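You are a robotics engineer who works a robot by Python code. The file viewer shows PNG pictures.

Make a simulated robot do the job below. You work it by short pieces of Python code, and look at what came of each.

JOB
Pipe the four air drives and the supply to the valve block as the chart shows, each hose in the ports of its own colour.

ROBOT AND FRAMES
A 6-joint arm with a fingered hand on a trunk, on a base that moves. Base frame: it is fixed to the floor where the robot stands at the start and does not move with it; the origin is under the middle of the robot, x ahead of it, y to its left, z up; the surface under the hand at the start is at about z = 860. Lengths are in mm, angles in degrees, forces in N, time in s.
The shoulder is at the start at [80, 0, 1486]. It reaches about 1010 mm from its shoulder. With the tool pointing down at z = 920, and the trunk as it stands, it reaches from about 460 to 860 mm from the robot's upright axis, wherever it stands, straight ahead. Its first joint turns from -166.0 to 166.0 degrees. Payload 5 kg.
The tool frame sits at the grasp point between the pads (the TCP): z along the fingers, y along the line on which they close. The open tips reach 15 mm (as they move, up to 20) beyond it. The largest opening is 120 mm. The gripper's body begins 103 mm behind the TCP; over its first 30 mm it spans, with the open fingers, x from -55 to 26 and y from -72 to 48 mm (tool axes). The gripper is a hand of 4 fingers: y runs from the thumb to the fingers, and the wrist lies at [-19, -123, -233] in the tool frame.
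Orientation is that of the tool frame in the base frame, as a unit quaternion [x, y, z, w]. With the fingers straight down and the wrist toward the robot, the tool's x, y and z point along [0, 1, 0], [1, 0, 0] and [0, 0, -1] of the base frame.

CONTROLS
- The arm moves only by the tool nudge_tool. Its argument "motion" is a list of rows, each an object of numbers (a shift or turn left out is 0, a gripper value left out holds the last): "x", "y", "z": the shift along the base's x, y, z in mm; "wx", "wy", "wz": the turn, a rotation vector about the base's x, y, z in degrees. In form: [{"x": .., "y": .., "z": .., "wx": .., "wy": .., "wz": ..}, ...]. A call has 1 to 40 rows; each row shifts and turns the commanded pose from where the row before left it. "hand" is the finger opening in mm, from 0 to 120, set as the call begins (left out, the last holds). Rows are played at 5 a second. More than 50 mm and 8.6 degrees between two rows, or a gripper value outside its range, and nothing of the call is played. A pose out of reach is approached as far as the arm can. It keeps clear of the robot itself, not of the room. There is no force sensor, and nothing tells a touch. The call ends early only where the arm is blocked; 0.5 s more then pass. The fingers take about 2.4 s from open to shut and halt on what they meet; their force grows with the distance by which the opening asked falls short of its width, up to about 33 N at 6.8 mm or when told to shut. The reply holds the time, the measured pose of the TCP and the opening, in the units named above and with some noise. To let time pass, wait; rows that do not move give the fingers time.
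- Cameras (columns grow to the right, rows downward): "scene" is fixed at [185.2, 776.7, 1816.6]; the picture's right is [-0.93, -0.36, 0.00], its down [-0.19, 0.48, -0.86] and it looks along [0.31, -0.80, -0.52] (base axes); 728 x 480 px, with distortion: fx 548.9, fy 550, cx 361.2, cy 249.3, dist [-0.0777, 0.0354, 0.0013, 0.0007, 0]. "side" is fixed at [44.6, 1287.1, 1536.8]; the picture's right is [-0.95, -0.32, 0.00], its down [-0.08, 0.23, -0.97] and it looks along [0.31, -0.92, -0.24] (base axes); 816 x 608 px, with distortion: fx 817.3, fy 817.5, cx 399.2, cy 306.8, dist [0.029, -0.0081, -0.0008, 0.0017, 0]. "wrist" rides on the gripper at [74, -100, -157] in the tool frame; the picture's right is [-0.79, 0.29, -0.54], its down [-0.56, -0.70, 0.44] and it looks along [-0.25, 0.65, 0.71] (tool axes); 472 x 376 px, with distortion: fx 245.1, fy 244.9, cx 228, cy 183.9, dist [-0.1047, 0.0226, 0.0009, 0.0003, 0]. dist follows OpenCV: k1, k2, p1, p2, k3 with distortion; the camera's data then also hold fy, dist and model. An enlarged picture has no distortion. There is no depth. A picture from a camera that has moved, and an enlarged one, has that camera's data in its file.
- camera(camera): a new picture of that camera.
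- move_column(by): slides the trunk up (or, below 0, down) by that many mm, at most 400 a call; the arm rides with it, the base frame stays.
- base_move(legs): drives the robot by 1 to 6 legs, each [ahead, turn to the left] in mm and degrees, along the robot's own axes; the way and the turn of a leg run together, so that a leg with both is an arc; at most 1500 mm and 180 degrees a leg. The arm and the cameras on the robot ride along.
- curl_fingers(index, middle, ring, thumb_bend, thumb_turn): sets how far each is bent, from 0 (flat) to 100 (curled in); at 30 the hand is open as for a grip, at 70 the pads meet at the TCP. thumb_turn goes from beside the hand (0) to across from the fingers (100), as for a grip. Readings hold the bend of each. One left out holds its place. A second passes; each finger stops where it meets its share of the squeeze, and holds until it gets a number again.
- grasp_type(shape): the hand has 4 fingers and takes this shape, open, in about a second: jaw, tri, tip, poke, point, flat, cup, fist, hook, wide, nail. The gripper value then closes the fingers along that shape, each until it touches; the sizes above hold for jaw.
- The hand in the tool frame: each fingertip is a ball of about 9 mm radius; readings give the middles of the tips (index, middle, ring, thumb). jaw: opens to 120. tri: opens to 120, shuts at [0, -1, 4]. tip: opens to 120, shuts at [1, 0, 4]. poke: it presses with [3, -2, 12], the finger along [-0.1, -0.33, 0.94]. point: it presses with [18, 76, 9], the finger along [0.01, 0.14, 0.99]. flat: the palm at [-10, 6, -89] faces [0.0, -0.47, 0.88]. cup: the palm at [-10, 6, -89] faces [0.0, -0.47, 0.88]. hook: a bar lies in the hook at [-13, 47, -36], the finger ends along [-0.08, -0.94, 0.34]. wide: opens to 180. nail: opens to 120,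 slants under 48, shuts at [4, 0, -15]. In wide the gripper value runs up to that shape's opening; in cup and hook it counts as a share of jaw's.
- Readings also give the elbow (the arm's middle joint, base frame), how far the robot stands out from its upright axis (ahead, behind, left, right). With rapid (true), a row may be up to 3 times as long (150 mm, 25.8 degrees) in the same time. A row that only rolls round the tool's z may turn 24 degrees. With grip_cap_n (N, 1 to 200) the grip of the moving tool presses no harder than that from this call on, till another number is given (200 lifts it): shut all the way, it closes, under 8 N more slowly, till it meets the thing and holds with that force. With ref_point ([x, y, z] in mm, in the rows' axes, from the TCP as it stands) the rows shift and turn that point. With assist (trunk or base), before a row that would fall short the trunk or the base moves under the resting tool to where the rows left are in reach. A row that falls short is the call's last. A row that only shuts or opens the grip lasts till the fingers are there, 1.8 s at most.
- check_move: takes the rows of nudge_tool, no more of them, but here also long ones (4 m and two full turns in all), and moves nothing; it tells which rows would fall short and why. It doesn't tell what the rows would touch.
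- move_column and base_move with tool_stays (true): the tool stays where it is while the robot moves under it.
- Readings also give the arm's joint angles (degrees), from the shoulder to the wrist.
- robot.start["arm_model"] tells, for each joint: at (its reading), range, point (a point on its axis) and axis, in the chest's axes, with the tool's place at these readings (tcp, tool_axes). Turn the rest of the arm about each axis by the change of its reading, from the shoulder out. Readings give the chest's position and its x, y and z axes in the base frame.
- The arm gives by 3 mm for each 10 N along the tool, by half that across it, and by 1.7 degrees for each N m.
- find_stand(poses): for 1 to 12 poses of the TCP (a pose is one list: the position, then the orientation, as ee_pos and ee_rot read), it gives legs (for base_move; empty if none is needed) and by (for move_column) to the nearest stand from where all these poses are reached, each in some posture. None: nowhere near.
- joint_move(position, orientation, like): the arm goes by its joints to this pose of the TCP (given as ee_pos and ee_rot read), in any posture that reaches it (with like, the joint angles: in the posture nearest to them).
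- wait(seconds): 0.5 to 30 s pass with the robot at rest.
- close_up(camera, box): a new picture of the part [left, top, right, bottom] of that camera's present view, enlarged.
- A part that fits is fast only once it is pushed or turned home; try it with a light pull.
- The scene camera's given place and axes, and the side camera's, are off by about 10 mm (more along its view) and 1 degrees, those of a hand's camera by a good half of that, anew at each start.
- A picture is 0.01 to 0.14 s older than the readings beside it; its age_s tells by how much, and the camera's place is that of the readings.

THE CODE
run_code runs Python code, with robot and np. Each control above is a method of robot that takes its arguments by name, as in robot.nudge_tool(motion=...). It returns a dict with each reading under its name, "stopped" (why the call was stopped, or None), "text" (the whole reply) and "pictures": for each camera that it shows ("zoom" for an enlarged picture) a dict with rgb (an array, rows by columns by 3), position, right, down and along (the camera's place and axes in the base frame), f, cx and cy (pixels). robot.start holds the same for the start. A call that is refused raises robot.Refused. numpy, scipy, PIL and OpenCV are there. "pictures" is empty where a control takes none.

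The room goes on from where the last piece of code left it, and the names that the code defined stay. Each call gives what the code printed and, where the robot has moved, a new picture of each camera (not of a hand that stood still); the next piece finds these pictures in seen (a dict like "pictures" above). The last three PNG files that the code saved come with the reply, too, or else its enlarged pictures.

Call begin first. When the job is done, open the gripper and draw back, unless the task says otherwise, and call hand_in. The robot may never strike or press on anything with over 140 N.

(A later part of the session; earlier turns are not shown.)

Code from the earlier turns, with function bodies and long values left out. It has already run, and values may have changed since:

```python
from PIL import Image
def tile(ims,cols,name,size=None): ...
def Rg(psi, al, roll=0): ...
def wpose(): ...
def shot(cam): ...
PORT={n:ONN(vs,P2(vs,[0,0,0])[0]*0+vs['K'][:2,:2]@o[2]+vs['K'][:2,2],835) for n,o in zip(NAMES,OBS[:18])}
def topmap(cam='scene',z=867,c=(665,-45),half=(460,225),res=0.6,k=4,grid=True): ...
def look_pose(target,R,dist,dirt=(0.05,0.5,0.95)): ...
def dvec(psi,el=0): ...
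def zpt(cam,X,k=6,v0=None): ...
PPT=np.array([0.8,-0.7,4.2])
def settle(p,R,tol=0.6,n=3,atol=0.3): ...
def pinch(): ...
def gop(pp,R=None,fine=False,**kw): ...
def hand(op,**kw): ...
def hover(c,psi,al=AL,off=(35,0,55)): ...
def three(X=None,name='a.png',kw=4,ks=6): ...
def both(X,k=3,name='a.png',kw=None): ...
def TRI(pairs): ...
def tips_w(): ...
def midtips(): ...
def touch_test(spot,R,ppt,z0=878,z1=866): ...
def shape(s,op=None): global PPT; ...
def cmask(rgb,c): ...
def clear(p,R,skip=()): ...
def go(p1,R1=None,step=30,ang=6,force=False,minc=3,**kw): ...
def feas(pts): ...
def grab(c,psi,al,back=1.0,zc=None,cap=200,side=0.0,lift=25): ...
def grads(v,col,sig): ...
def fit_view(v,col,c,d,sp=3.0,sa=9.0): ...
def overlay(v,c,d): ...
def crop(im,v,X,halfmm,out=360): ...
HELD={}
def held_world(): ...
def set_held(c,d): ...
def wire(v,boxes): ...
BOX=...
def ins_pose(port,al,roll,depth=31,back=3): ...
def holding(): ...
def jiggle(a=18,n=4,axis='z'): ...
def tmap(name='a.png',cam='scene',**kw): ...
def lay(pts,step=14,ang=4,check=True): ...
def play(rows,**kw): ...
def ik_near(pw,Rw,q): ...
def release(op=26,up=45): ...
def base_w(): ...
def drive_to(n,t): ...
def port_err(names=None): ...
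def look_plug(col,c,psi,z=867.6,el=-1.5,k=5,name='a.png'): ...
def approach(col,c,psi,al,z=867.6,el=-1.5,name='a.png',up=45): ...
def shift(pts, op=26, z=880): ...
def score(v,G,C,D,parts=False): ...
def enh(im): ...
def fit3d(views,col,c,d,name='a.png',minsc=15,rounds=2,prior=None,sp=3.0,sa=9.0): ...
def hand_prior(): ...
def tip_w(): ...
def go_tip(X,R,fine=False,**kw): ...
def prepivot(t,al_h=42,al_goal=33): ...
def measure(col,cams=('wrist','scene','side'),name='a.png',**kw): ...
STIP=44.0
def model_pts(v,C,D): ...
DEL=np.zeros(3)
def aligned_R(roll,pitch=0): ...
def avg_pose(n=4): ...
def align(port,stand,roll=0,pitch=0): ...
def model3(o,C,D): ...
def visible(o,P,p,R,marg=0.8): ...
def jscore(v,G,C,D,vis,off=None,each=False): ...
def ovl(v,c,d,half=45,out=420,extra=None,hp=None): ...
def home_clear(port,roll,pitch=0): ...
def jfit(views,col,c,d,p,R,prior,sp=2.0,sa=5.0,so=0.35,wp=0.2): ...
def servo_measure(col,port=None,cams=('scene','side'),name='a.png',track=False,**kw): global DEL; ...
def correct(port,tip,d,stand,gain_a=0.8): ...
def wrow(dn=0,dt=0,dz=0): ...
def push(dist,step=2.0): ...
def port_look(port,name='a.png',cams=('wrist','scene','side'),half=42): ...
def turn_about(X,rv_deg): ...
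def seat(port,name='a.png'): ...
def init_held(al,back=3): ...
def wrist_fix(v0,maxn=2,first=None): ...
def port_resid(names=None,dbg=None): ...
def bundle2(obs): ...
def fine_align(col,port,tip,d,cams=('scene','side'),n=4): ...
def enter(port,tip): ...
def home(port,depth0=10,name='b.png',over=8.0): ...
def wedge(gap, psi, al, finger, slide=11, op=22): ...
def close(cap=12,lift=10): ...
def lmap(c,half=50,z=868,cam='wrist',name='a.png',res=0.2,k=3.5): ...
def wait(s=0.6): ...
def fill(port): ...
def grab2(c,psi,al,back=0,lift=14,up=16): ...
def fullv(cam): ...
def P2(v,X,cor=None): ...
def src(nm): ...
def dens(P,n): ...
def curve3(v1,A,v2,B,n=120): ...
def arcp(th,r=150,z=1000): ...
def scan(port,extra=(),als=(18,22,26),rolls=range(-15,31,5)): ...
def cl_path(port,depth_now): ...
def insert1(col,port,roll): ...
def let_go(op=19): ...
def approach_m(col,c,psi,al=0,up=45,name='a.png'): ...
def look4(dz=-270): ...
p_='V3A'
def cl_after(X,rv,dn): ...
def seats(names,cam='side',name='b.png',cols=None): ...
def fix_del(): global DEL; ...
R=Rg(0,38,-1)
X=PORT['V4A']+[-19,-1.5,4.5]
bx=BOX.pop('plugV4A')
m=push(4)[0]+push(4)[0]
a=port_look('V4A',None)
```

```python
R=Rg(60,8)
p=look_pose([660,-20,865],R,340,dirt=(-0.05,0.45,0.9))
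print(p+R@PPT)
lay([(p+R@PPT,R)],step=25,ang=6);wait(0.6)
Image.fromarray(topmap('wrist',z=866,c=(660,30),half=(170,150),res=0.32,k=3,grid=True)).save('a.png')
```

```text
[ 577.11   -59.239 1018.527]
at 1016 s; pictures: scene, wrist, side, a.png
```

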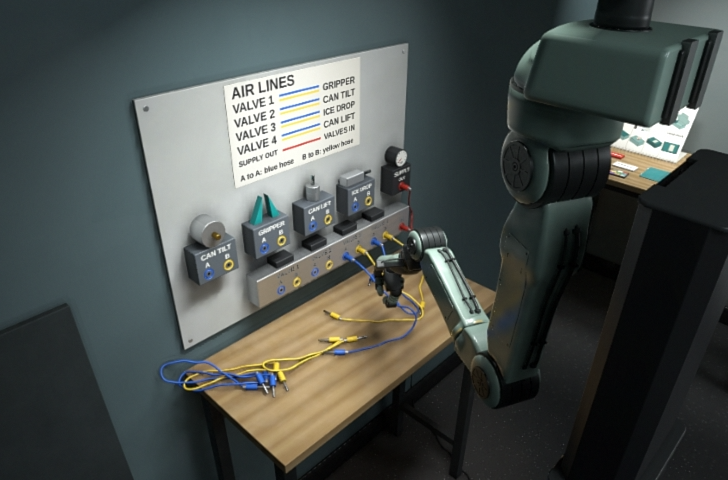

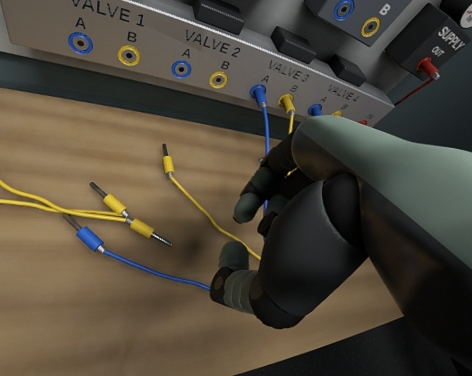

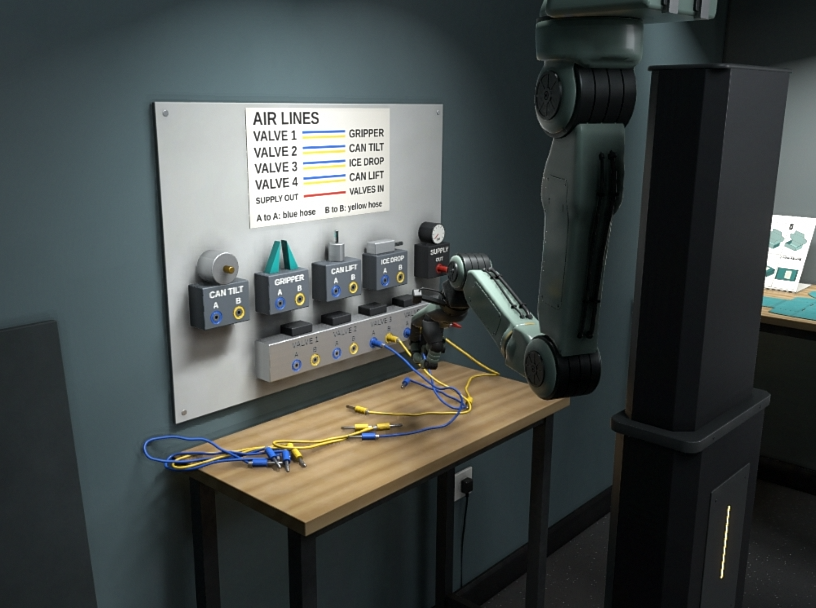

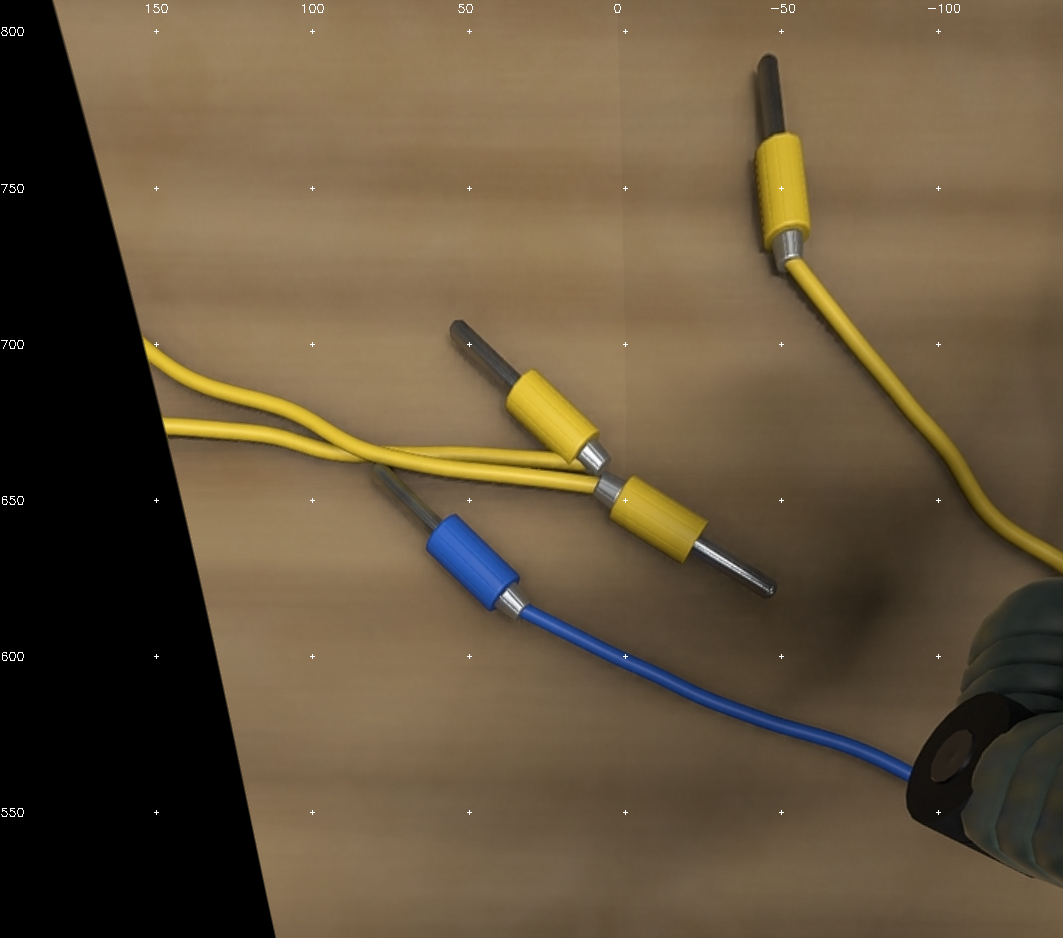

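```python
gop([595,10,960],Rg(45,10));shape('tip',22)
c,psi=approach('b',[630,48.5],45,10)
grab(c,psi,10,back=0,cap=12,lift=8)
shift([(605,45,52),(582,40,62)],op=24)
shape('nail',26)
c,psi=approach('b',[582,40],62,20)
```

```text
opening 20.4 [2.1, 20.4, 5.2] [-0.3, -21.0, 3.0]
plug [629.9  48.4 867.6  44.9  -1.5] err 0.16
down [ 0.5 -1.6  0.5]
closed 7.0 [2.1, 11.4, 4.8] [-0.6, -14.6, 3.0]
lifted 6.1 [2.1, 11.4, 4.8] [0.8, -14.7, 2.0]
carry 6.1
opening 26.3 [1.1, 22.4, 5.2] [-0.1, -23.0, 3.4]
opening 25.9 [4.4, 21.8, -14.8] [2.1, -23.1, -17.8]
plug [580.2  40.1 867.6  73.4  -1.5] err 0.15
at 1044 s; pictures: scene, wrist, side, a.png
```

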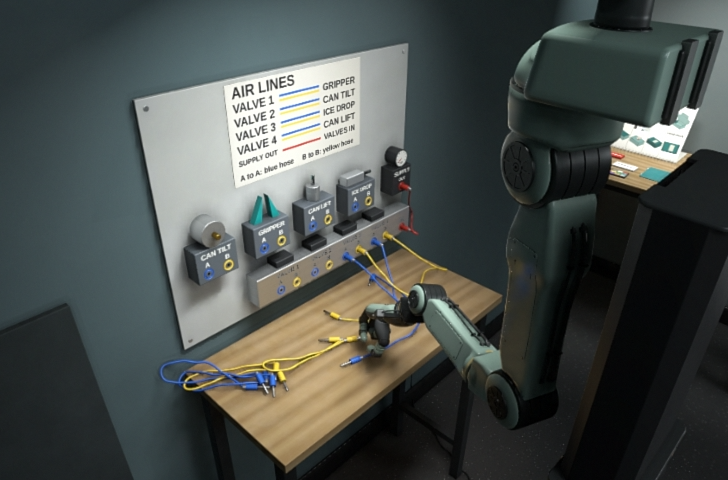

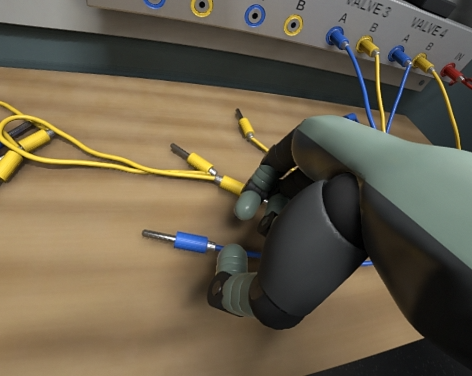

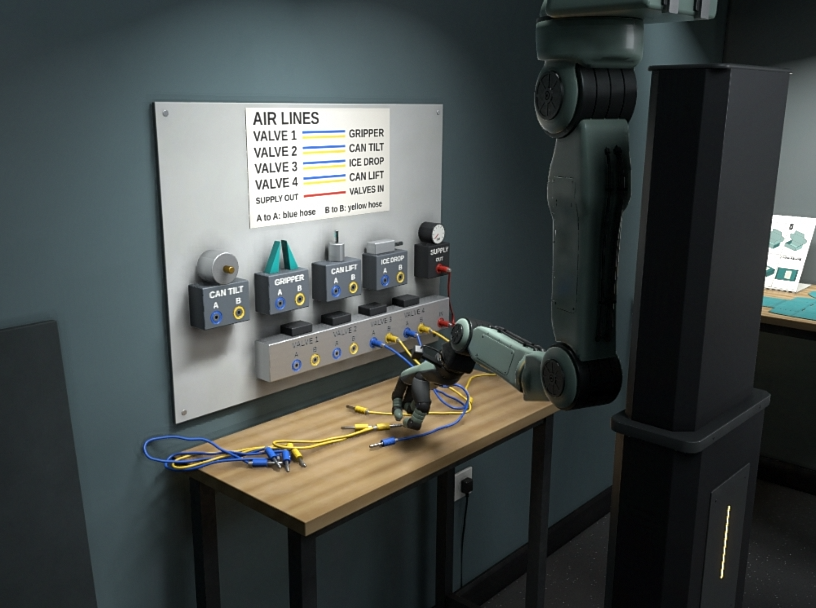

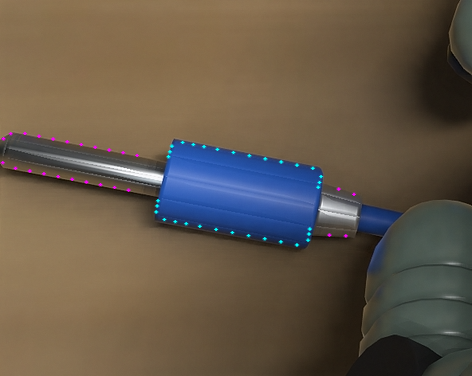

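```python
grab(c,psi,16,back=3,lift=24);init_held(17)
assert holding()
lay([([600,10,950],Rg(55,18)),([640,-60,1050],Rg(35,18)),([690,-160,1125],Rg(15,18,6))],step=12)
p_='iceA';col='b'
go_tip(PORT[p_]+[-32,0,0],Rg(12,18,10),step=12,ang=4);wait(0.8)
tip,d,vv=servo_measure(col,p_,sp=2.5,sa=6)
print([(r,home_clear(p_,r)[:2]) for r in (0,5,10,15,20)])
```

```text
down [-0.3  0.8  0.4]
closed 7.0 [4.9, 9.7, -14.7] [1.9, -16.4, -16.5]
lifted 6.8 [4.9, 9.7, -14.7] [1.9, -16.4, -16.5]
del [ 0.6 -0.3  0.3] ['iceA'] [('wr', 56, 0.5), ('sc', 39, 0.46), ('si', 41, 0.49)] off [ 3.8 -2.9  3.9] al 12.2 yaw -5.8
  tip-port [-29.3   2.3   8.2] dir t 16.2 z 6.9
[(0, (-7.0, 'cam-1-1-1')), (5, (-7.0, 'cam-1-1-1')), (10, (-7.0, 'cam-1-1-1')), (15, (-7.0, 'cam-1-1-1')), (20, (-7.0, 'cam-1-1-1'))]
at 1063 s; pictures: scene, wrist, side, a.png
```

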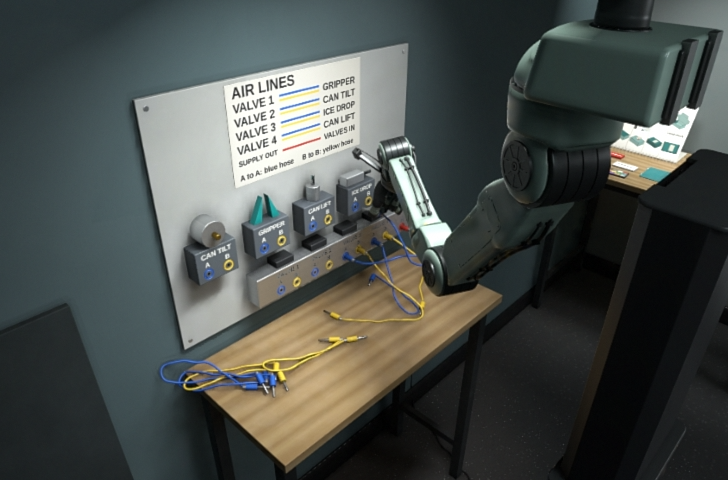

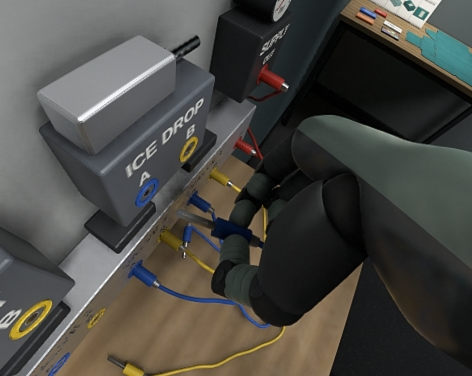

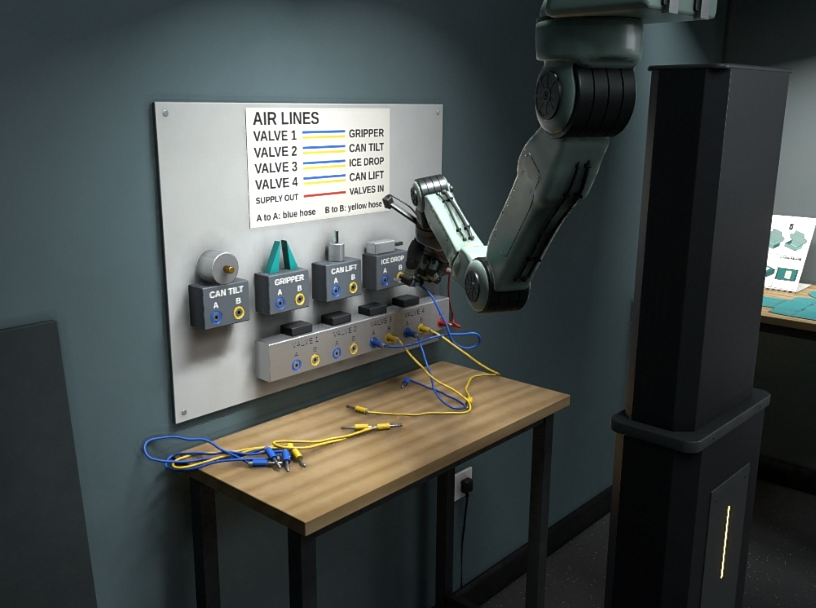

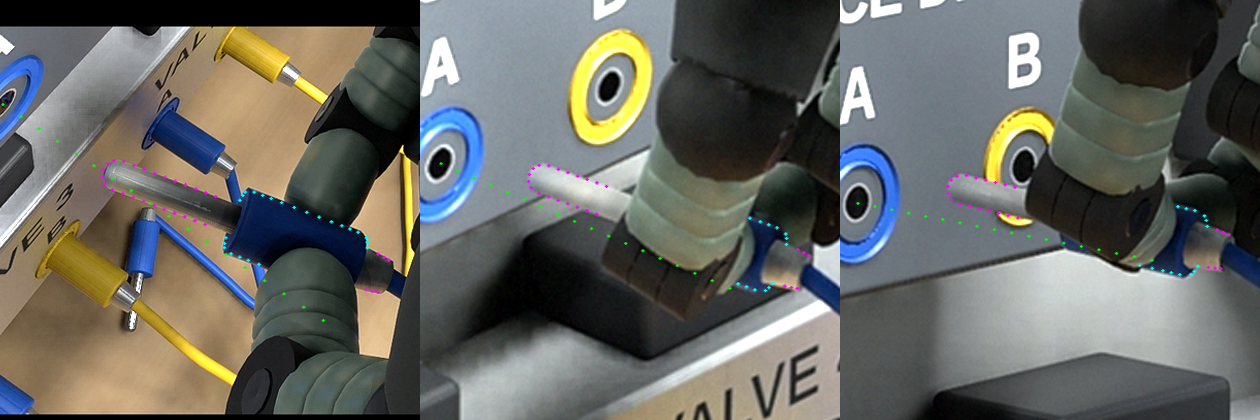

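```python
ok=insert1(col,p_,10)
```

```text
del [ 0.6 -0.3  0.3] [] [('wr', 59, 0.57), ('sc', 30, 0.18), ('si', 24, 0.37)] off [ 5.3 -0.   2.4] al 13.1 yaw -5.0
  tip-port [-12.8  -2.5  -1. ] dir t -0.7 z -0.9
del [ 0.6 -0.3  0.3] [] [('wr', 57, 0.61), ('sc', 29, 0.18), ('si', 24, 0.35)] off [ 4.7 -2.1  3.5] al 13.4 yaw -5.3
  tip-port [-8.3  0.3 -0.3] dir t 0.1 z -0.8
True 6.4
[(10, (16.3, 'cam-1-1-1', 'panel')), (20, (6.3, 'cam-1-1-1', 'panel')), (30, (-3.7, 'cam-1-1-1', 'panel')), (33, (-6.7, 'cam-1-1-1', 'panel'))]
home clearance (-4.7, 'cam-1-1-1', 'panel')
push 18.278721504614964 moved [19.3 -0.   0.8] rot [ 0.   0.  -0.1] 6.4 [6.8, 10.6, -13.8] [4.0, -15.1, -17.2]
entered True
at 1071 s; pictures: scene, wrist, side, a.png, b.png
```

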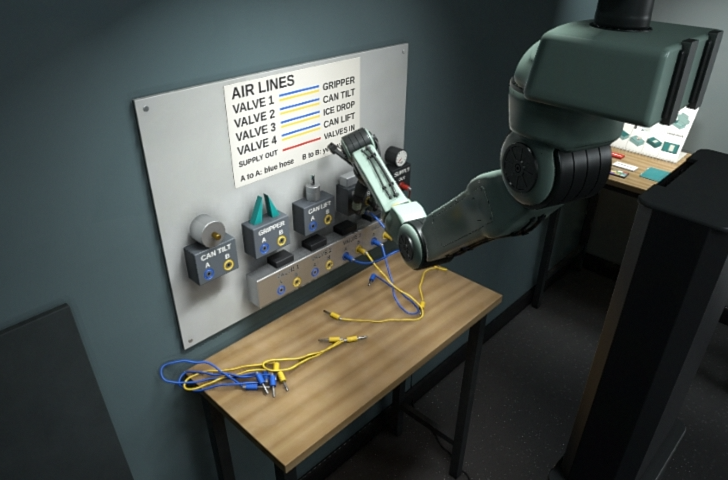

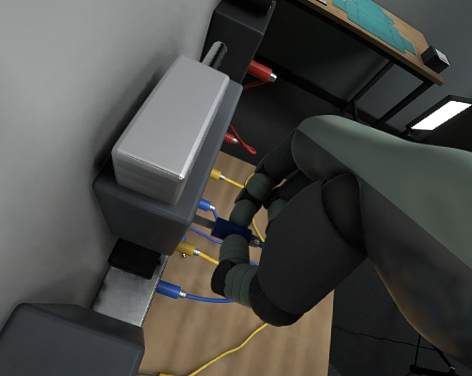

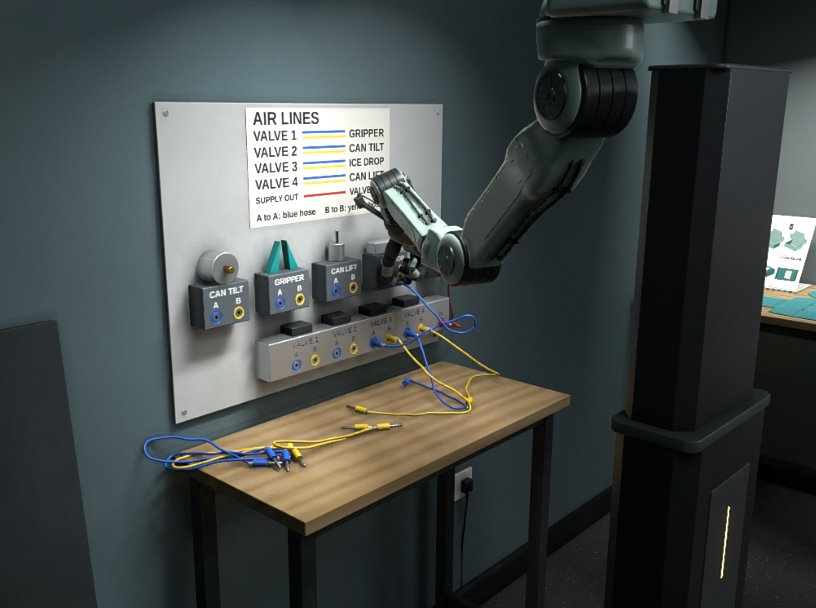

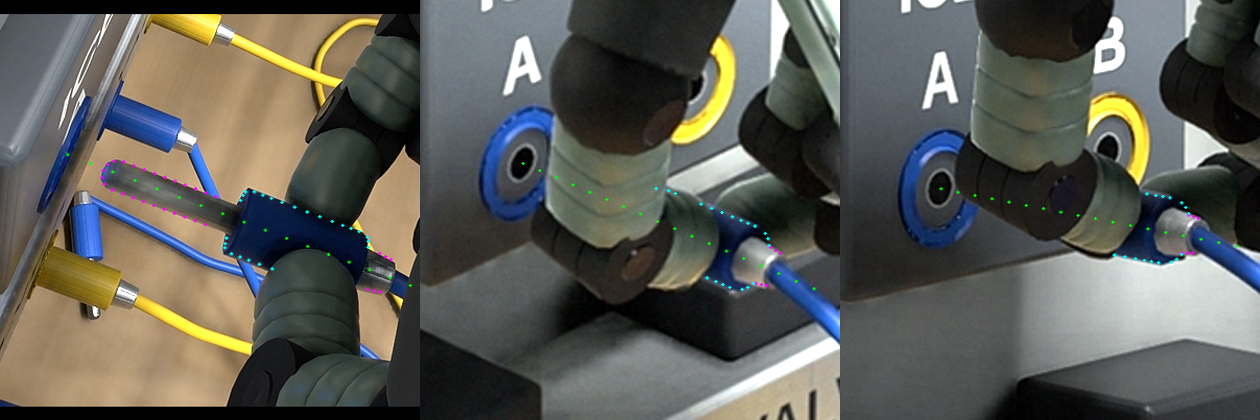

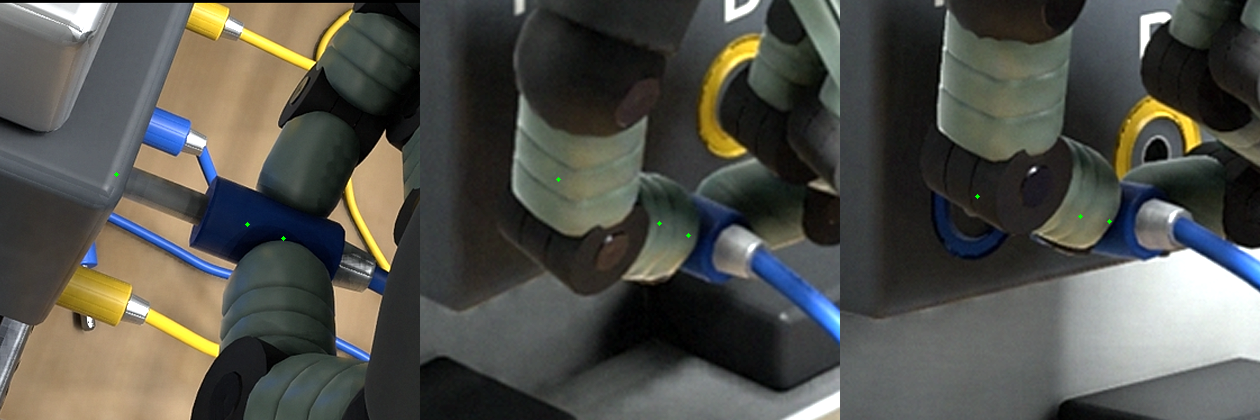

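```python
def regrip(port,dep,al,roll,droop=None):
    droop=min(4.5,36/dep) if droop is None else droop
    hand(18,grip_cap_n=200)
    R=Rg(0,al,roll);r=np.radians(roll);up=np.array([0,-np.sin(r),np.cos(r)]);lf=np.array([0,np.cos(r),np.sin(r)])
    X=PORT[port]+[-(44-dep)-3.5,0,-droop]+up*4-lf*1.5
    gop(X-DEL,R,step=3,ang=3,fine=True);wait(0.3)
    a=port_look(port,None)
    close(200,0)
    play([dict(z=droop/2)]*2+[{}]);wait(0.3)
    p,R=wpose();HELD['d']=R.T@np.array([1.,0,0]);HELD['c']=R.T@(PORT[port]+[dep-STIP,0,0]-p-DEL)
    tile(a+port_look(port,None),3,'a.png',360);print(cl_path(port,dep))
m=push(5)
regrip(p_,15.5,28,8)
```

```text
push 5 moved [4.3 1.6 0.2] rot [0. 0. 0.] 6.3 [6.8, 10.6, -13.8] [2.6, -14.8, -16.3]
opening 18.4 [4.2, 17.7, -14.6] [2.9, -18.9, -16.8]
closed 7.2 [5.2, 10.8, -15.3] [3.2, -14.7, -16.6]
[(10, (43.4, 'iPIP', 'ice')), (20, (33.4, 'iPIP', 'ice')), (30, (23.4, 'iPIP', 'ice')), (33, (20.4, 'iPIP', 'ice'))]
at 1083 s; pictures: scene, wrist, side, a.png
```

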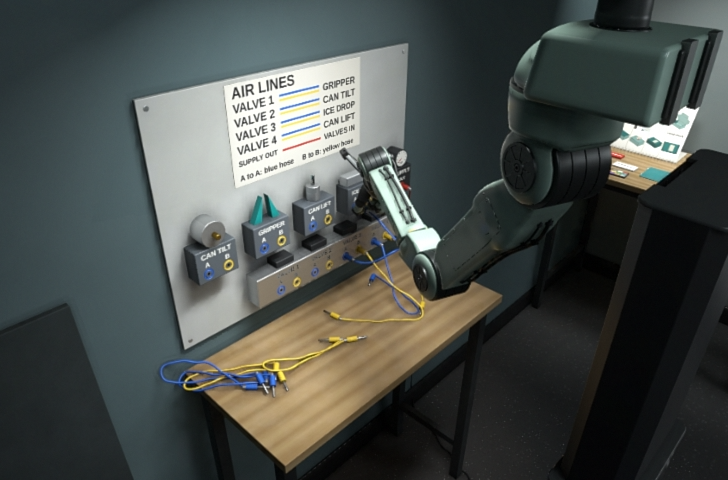

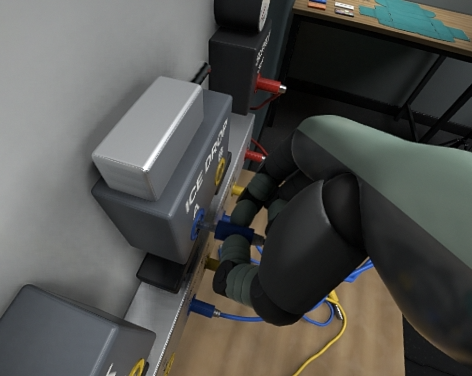

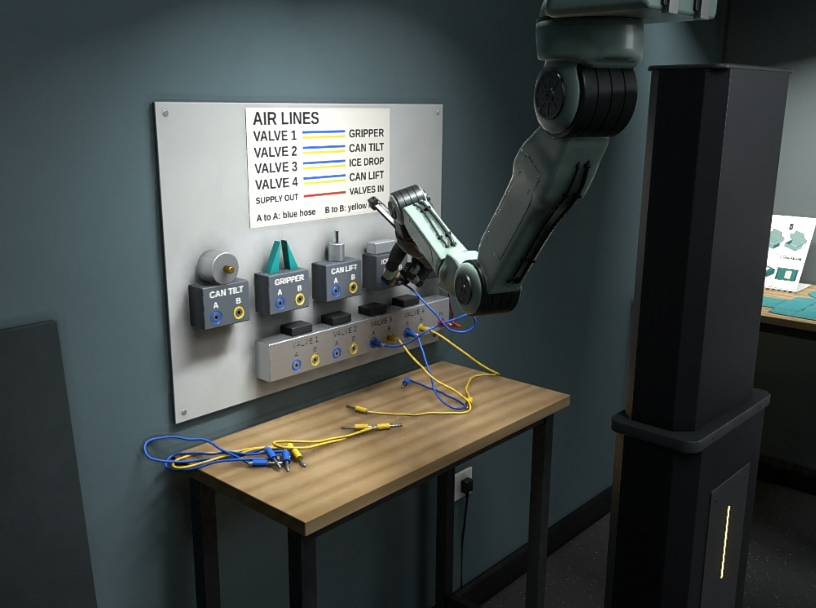

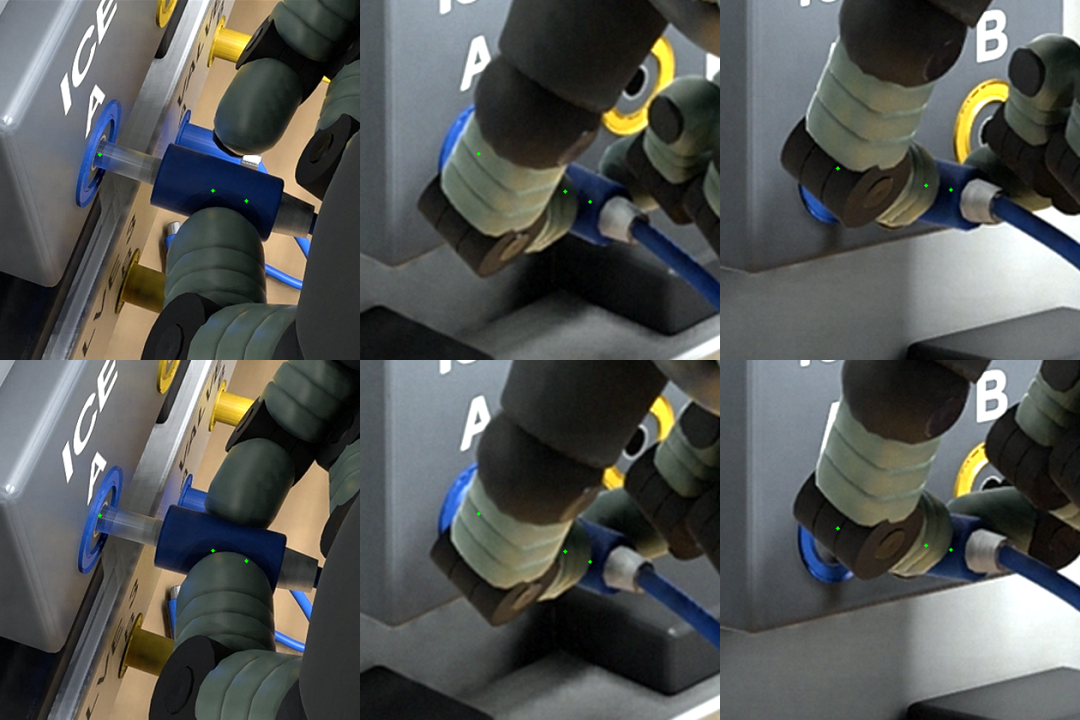

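```python
def home(port,depth0=10,name='b.png',over=8.0):
    tot=0;cmd=0;rem=30-depth0
    steps=[rem*0.6,rem*0.4,over/2,over/2]
    for s in steps:
        m=push(s);tot+=m[0];cmd+=s
        if cmd-tot>13: print('large lag, stop');break
    if cmd-tot<5.0: m=push(3);tot+=m[0];cmd+=3
    print('travel %.1f lag %.1f'%(tot,cmd-tot))
    ims=port_look(port,None,('wrist','side'),32)
    lag=cmd-tot;push(-(lag+3.5));push(2.0)
    ims+=port_look(port,None,('wrist','side'),32);tile(ims,4,name,360)
    return tot
tot=home(p_,15)
if tot>13:
    let_go();fill(p_)
    lay([(pinch()+[-40,10,25],Rg(20,26)),([650,-130,1200],Rg(45,25))],step=15);wait(0.8)
    ims=port_look(p_,'a.png',half=32)
```

```text
push 9.0 moved [3.1 0.9 0.1] rot [ 0.  -0.1 -0.1] 6.6 [5.2, 10.8, -15.3] [0.8, -14.6, -17.5]
push 6.0 moved [ 3.6 -2.8  0.5] rot [-0.1  0.1 -0.1] 6.6 [5.2, 10.8, -15.3] [-1.1, -14.3, -16.8]
push 4.0 moved [ 5.6  2.6 -2. ] rot [ 0.  -0.1 -0. ] 6.7 [5.2, 10.8, -15.3] [0.0, -15.0, -17.4]
push 4.0 moved [2.2 0.2 1.6] rot [0. 0. 0.] 6.7 [5.2, 10.8, -15.3] [0.0, -15.0, -17.4]
travel 14.6 lag 8.4
push -11.946648067397177 moved [-0.6  0.6  0.3] rot [-0.1 -0.   0.3] 6.2 [5.5, 11.2, -14.0] [1.7, -14.7, -17.2]
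push 2.0 moved [-0.1 -0.1  0.2] rot [0.1 0.2 0.1] 5.8 [5.5, 11.2, -14.0] [1.7, -14.7, -17.2]
opening 20.3 [3.8, 19.4, -15.1] [3.2, -20.6, -17.1]
at 1100 s; pictures: scene, wrist, side, b.png, a.png
```

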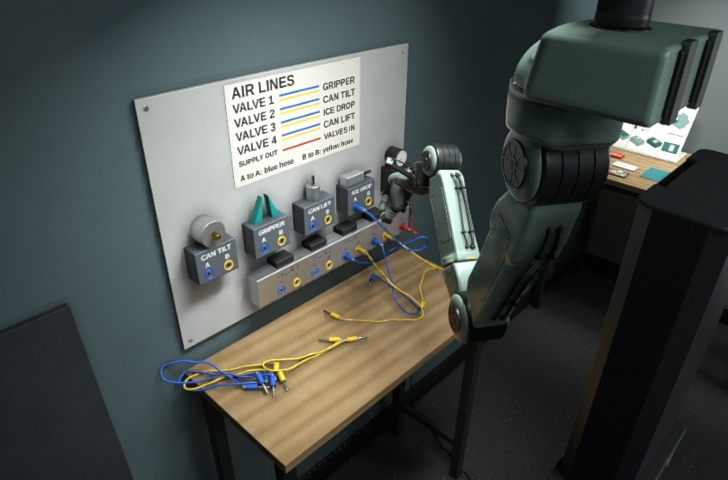

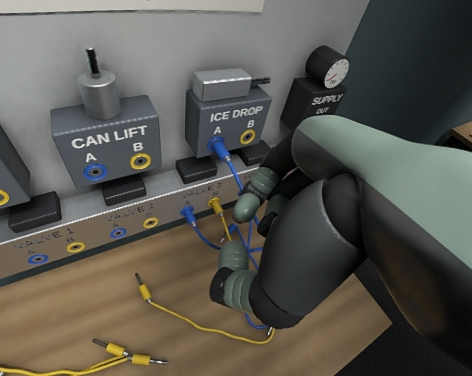

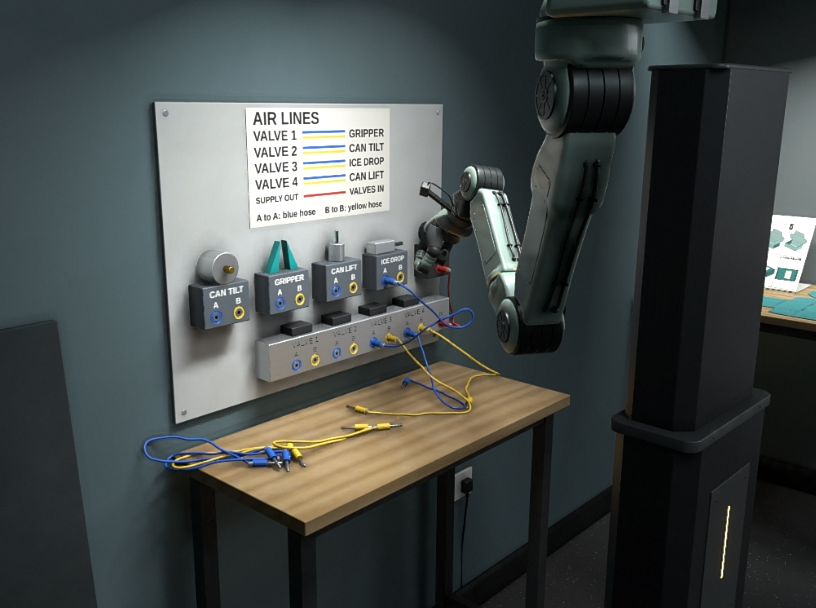

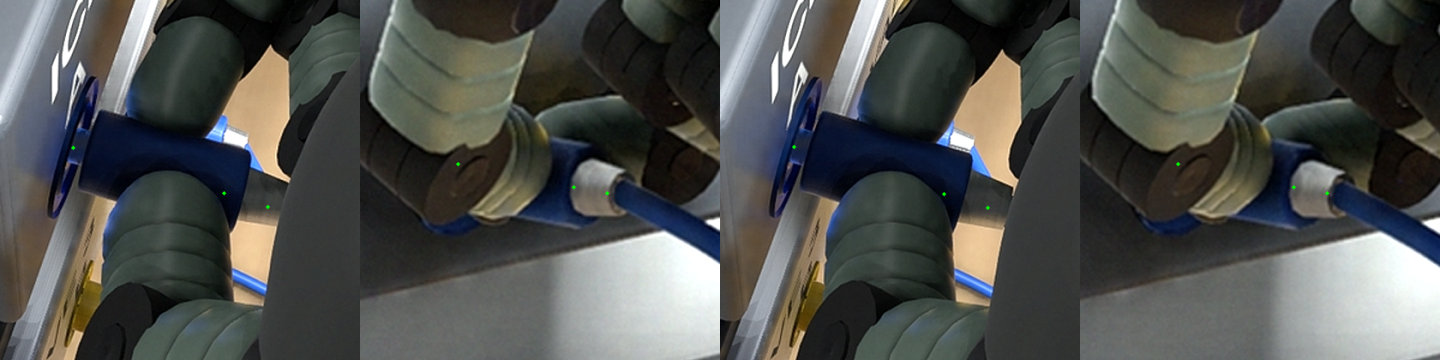

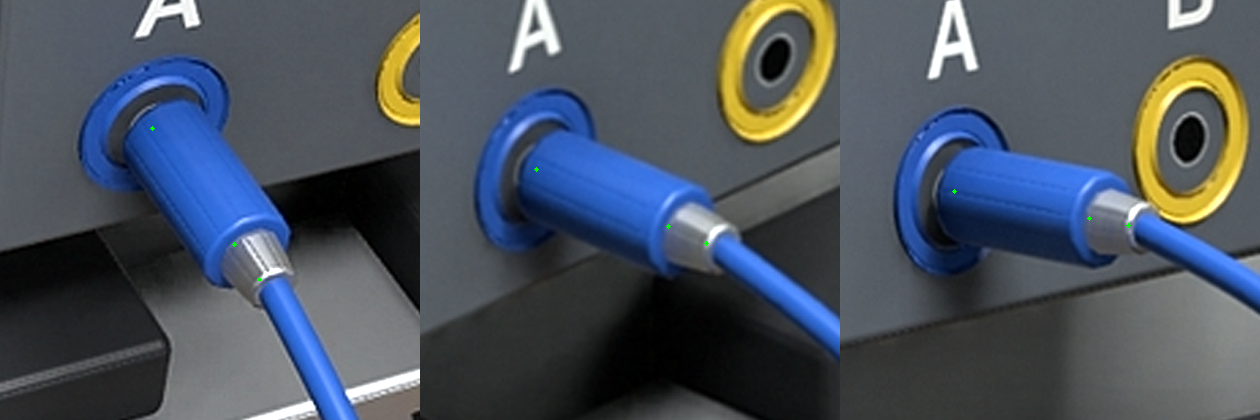

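```python
def retake(port,al,roll,short=0):
    hand(18,grip_cap_n=200)
    R=Rg(0,al,roll);r=np.radians(roll);up=np.array([0,-np.sin(r),np.cos(r)]);lf=np.array([0,np.cos(r),np.sin(r)])
    X=PORT[port]+[-19-short,0,0]+up*4-lf*1.5
    bx=BOX.pop('plug'+port,None)
    try:
        lay([(X+[-50,0,0]+up*45,R),(X+[-10,0,0]+up*26,R)],step=14);fix_del()
        gop(X+[-4,0,0]+up*15-DEL,R,step=6,fine=True);gop(X-DEL,R,step=4,fine=True)
    finally:
        if bx: BOX['plug'+port]=bx
    close(200,0)
retake(p_,28,8,3)
tot=0;cmd=0
for s in (6,4,3):
    tot+=push(s)[0];cmd+=s
print(tot,cmd-tot)
ims=port_look(p_,'a.png',half=32)
```

```text
opening 18.7 [4.3, 18.9, -14.8] [1.5, -19.8, -17.7]
del [ 0.6 -0.3  0.3] []
closed 7.1 [4.9, 11.7, -14.2] [2.4, -15.4, -17.5]
push 6 moved [2.5 0.8 1.1] rot [0. 0. 0.] 7.1 [4.9, 11.7, -14.2] [1.4, -15.3, -17.4]
push 4 moved [ 1.  -1.4 -1.3] rot [-0.1  0.  -0.2] 7.2 [4.9, 11.7, -14.2] [1.4, -15.3, -17.4]
push 3 moved [ 1.9  0.7 -0.6] rot [ 0.1 -0.   0.2] 7.3 [4.9, 11.7, -14.2] [1.4, -15.3, -17.4]
5.330786128710656 7.669213871289344
at 1116 s; pictures: scene, wrist, side, a.png
```

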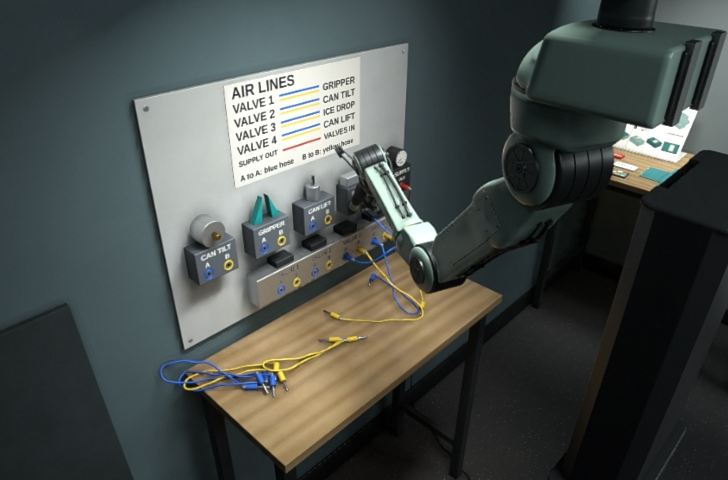

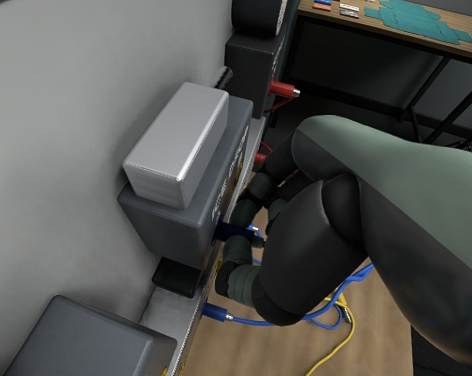

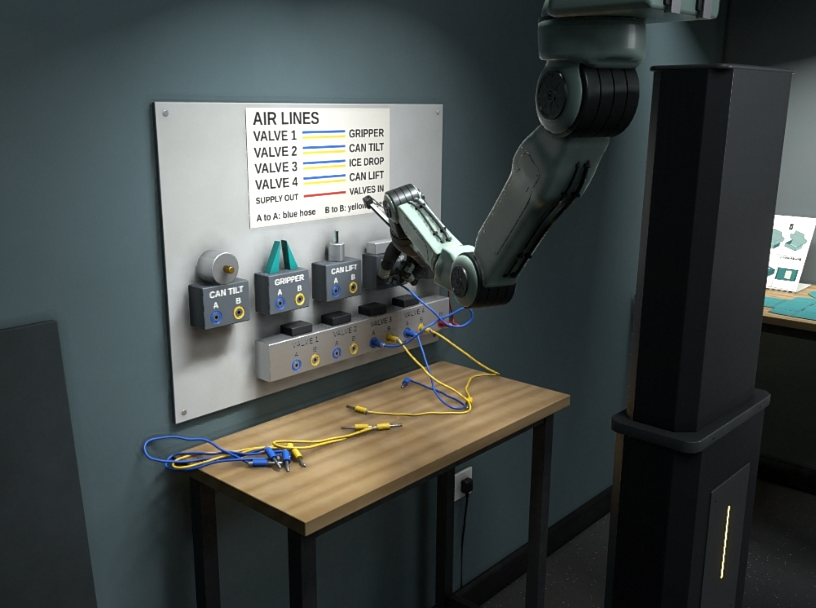

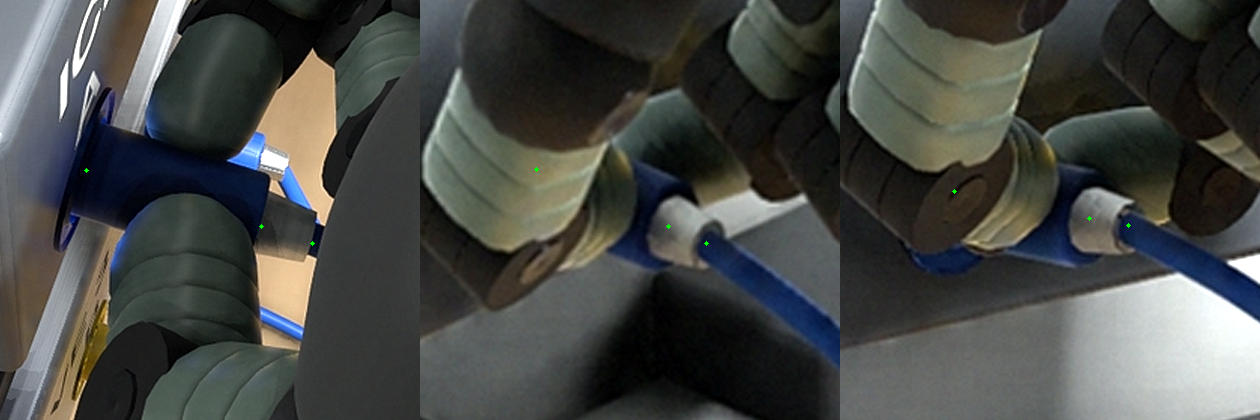

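```python
push(-(cmd-tot)-1.5)
let_go()
lay([(pinch()+[-40,10,25],Rg(20,26)),([650,-110,1190],Rg(35,25))],step=15);wait(0.5)
ims=port_look(p_,'b.png',half=32)
hand(26,grip_cap_n=200)
lay([([660,-40,1080],Rg(20,22)),([690,-45,970],Rg(8,22))],step=20)
c,psi=approach('y',[750,-50],5,22)
R=Rg(psi,22);g=c-3*dvec(psi);g[2]=870;print(clear(g-R@PPT,R),clear(g+[0,0,24]-R@PPT,R,skip=('table',)))
```

```text
push -9.169213871289344 moved [-0.5 -0.   0.4] rot [-0.2  0.1  0.1] 6.5 [5.2, 12.0, -13.6] [2.4, -14.9, -17.5]
opening 20.3 [4.1, 18.7, -13.5] [3.3, -20.0, -16.7]
opening 26.3 [4.0, 21.9, -15.0] [3.5, -22.8, -17.2]
plug [746.9 -51.8 867.6   5.6  -1.5] err 0.12
(11.2, 'rPIP', 'table') (50.1, 'cam-1-11', 'valve')
at 1132 s; pictures: scene, wrist, side, b.png, a.png
```

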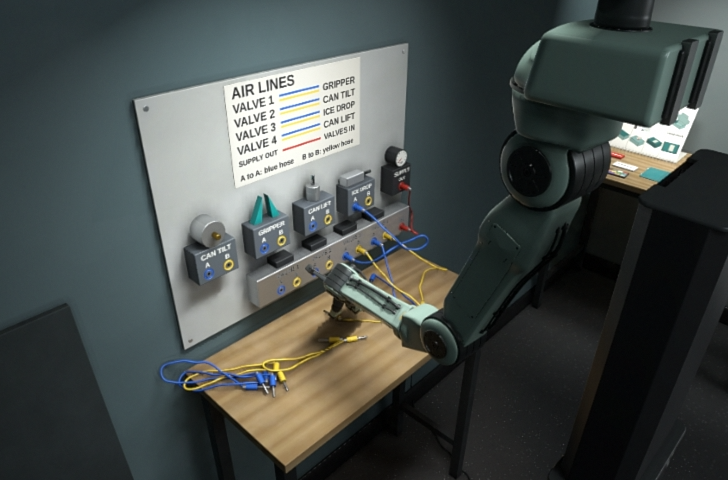

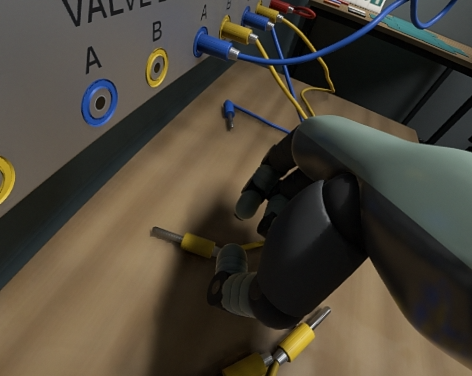

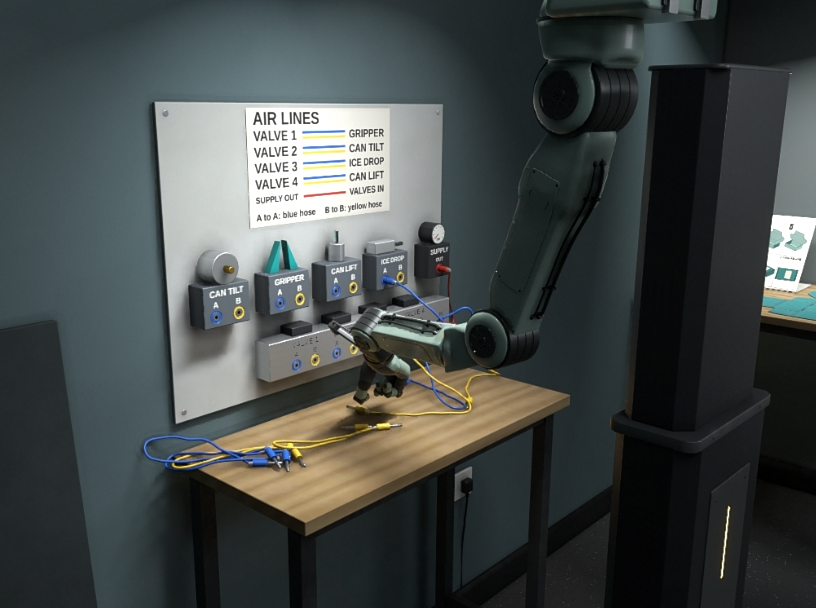

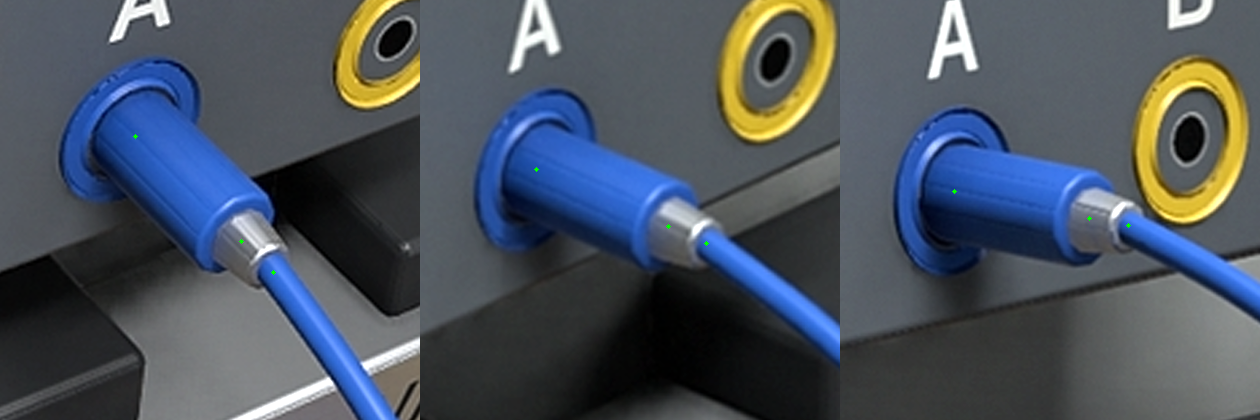

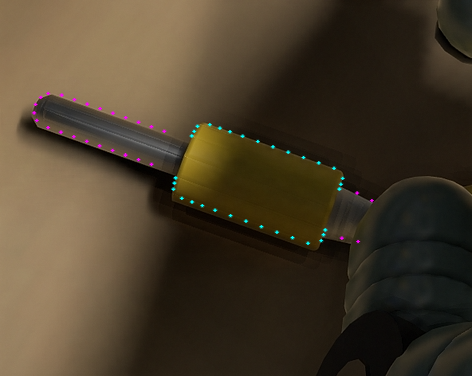

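```python
grab(c,psi,22,back=3,lift=24);init_held(20)
assert holding()
lay([([700,-45,950],Rg(10,22)),([645,-55,1060],Rg(15,22)),([650,-130,1160],Rg(15,22,4)),([685,-250,1175],Rg(12,22,10))],step=12)
p_='iceB';col='y'
go_tip(PORT[p_]+[-32,0,0],Rg(10,20,11),step=10,ang=4);wait(0.8)
tip,d,vv=servo_measure(col,p_,sp=2.5,sa=6)
print([(r,home_clear(p_,r)[:2]) for r in (8,11,15,20)])
```

```text
down [-1.8 -1.  -0.5]
closed 6.8 [4.8, 10.2, -15.4] [1.8, -15.8, -17.0]
lifted 6.8 [6.5, 11.1, -14.4] [3.0, -16.0, -16.8]
del [0.4 0.  0.2] ['iceB'] [('wr', 59, 0.47), ('sc', 38, 0.56), ('si', 45, 0.51)] off [ 2.7 -0.5  3.6] al 19.2 yaw -1.9
  tip-port [-28.1   0.5   2.9] dir t 12.1 z 1.1
[(8, (19.3, 'tMCP')), (11, (19.3, 'tMCP')), (15, (19.3, 'tMCP')), (20, (19.3, 'tMCP'))]
at 1153 s; pictures: scene, wrist, side, a.png
```

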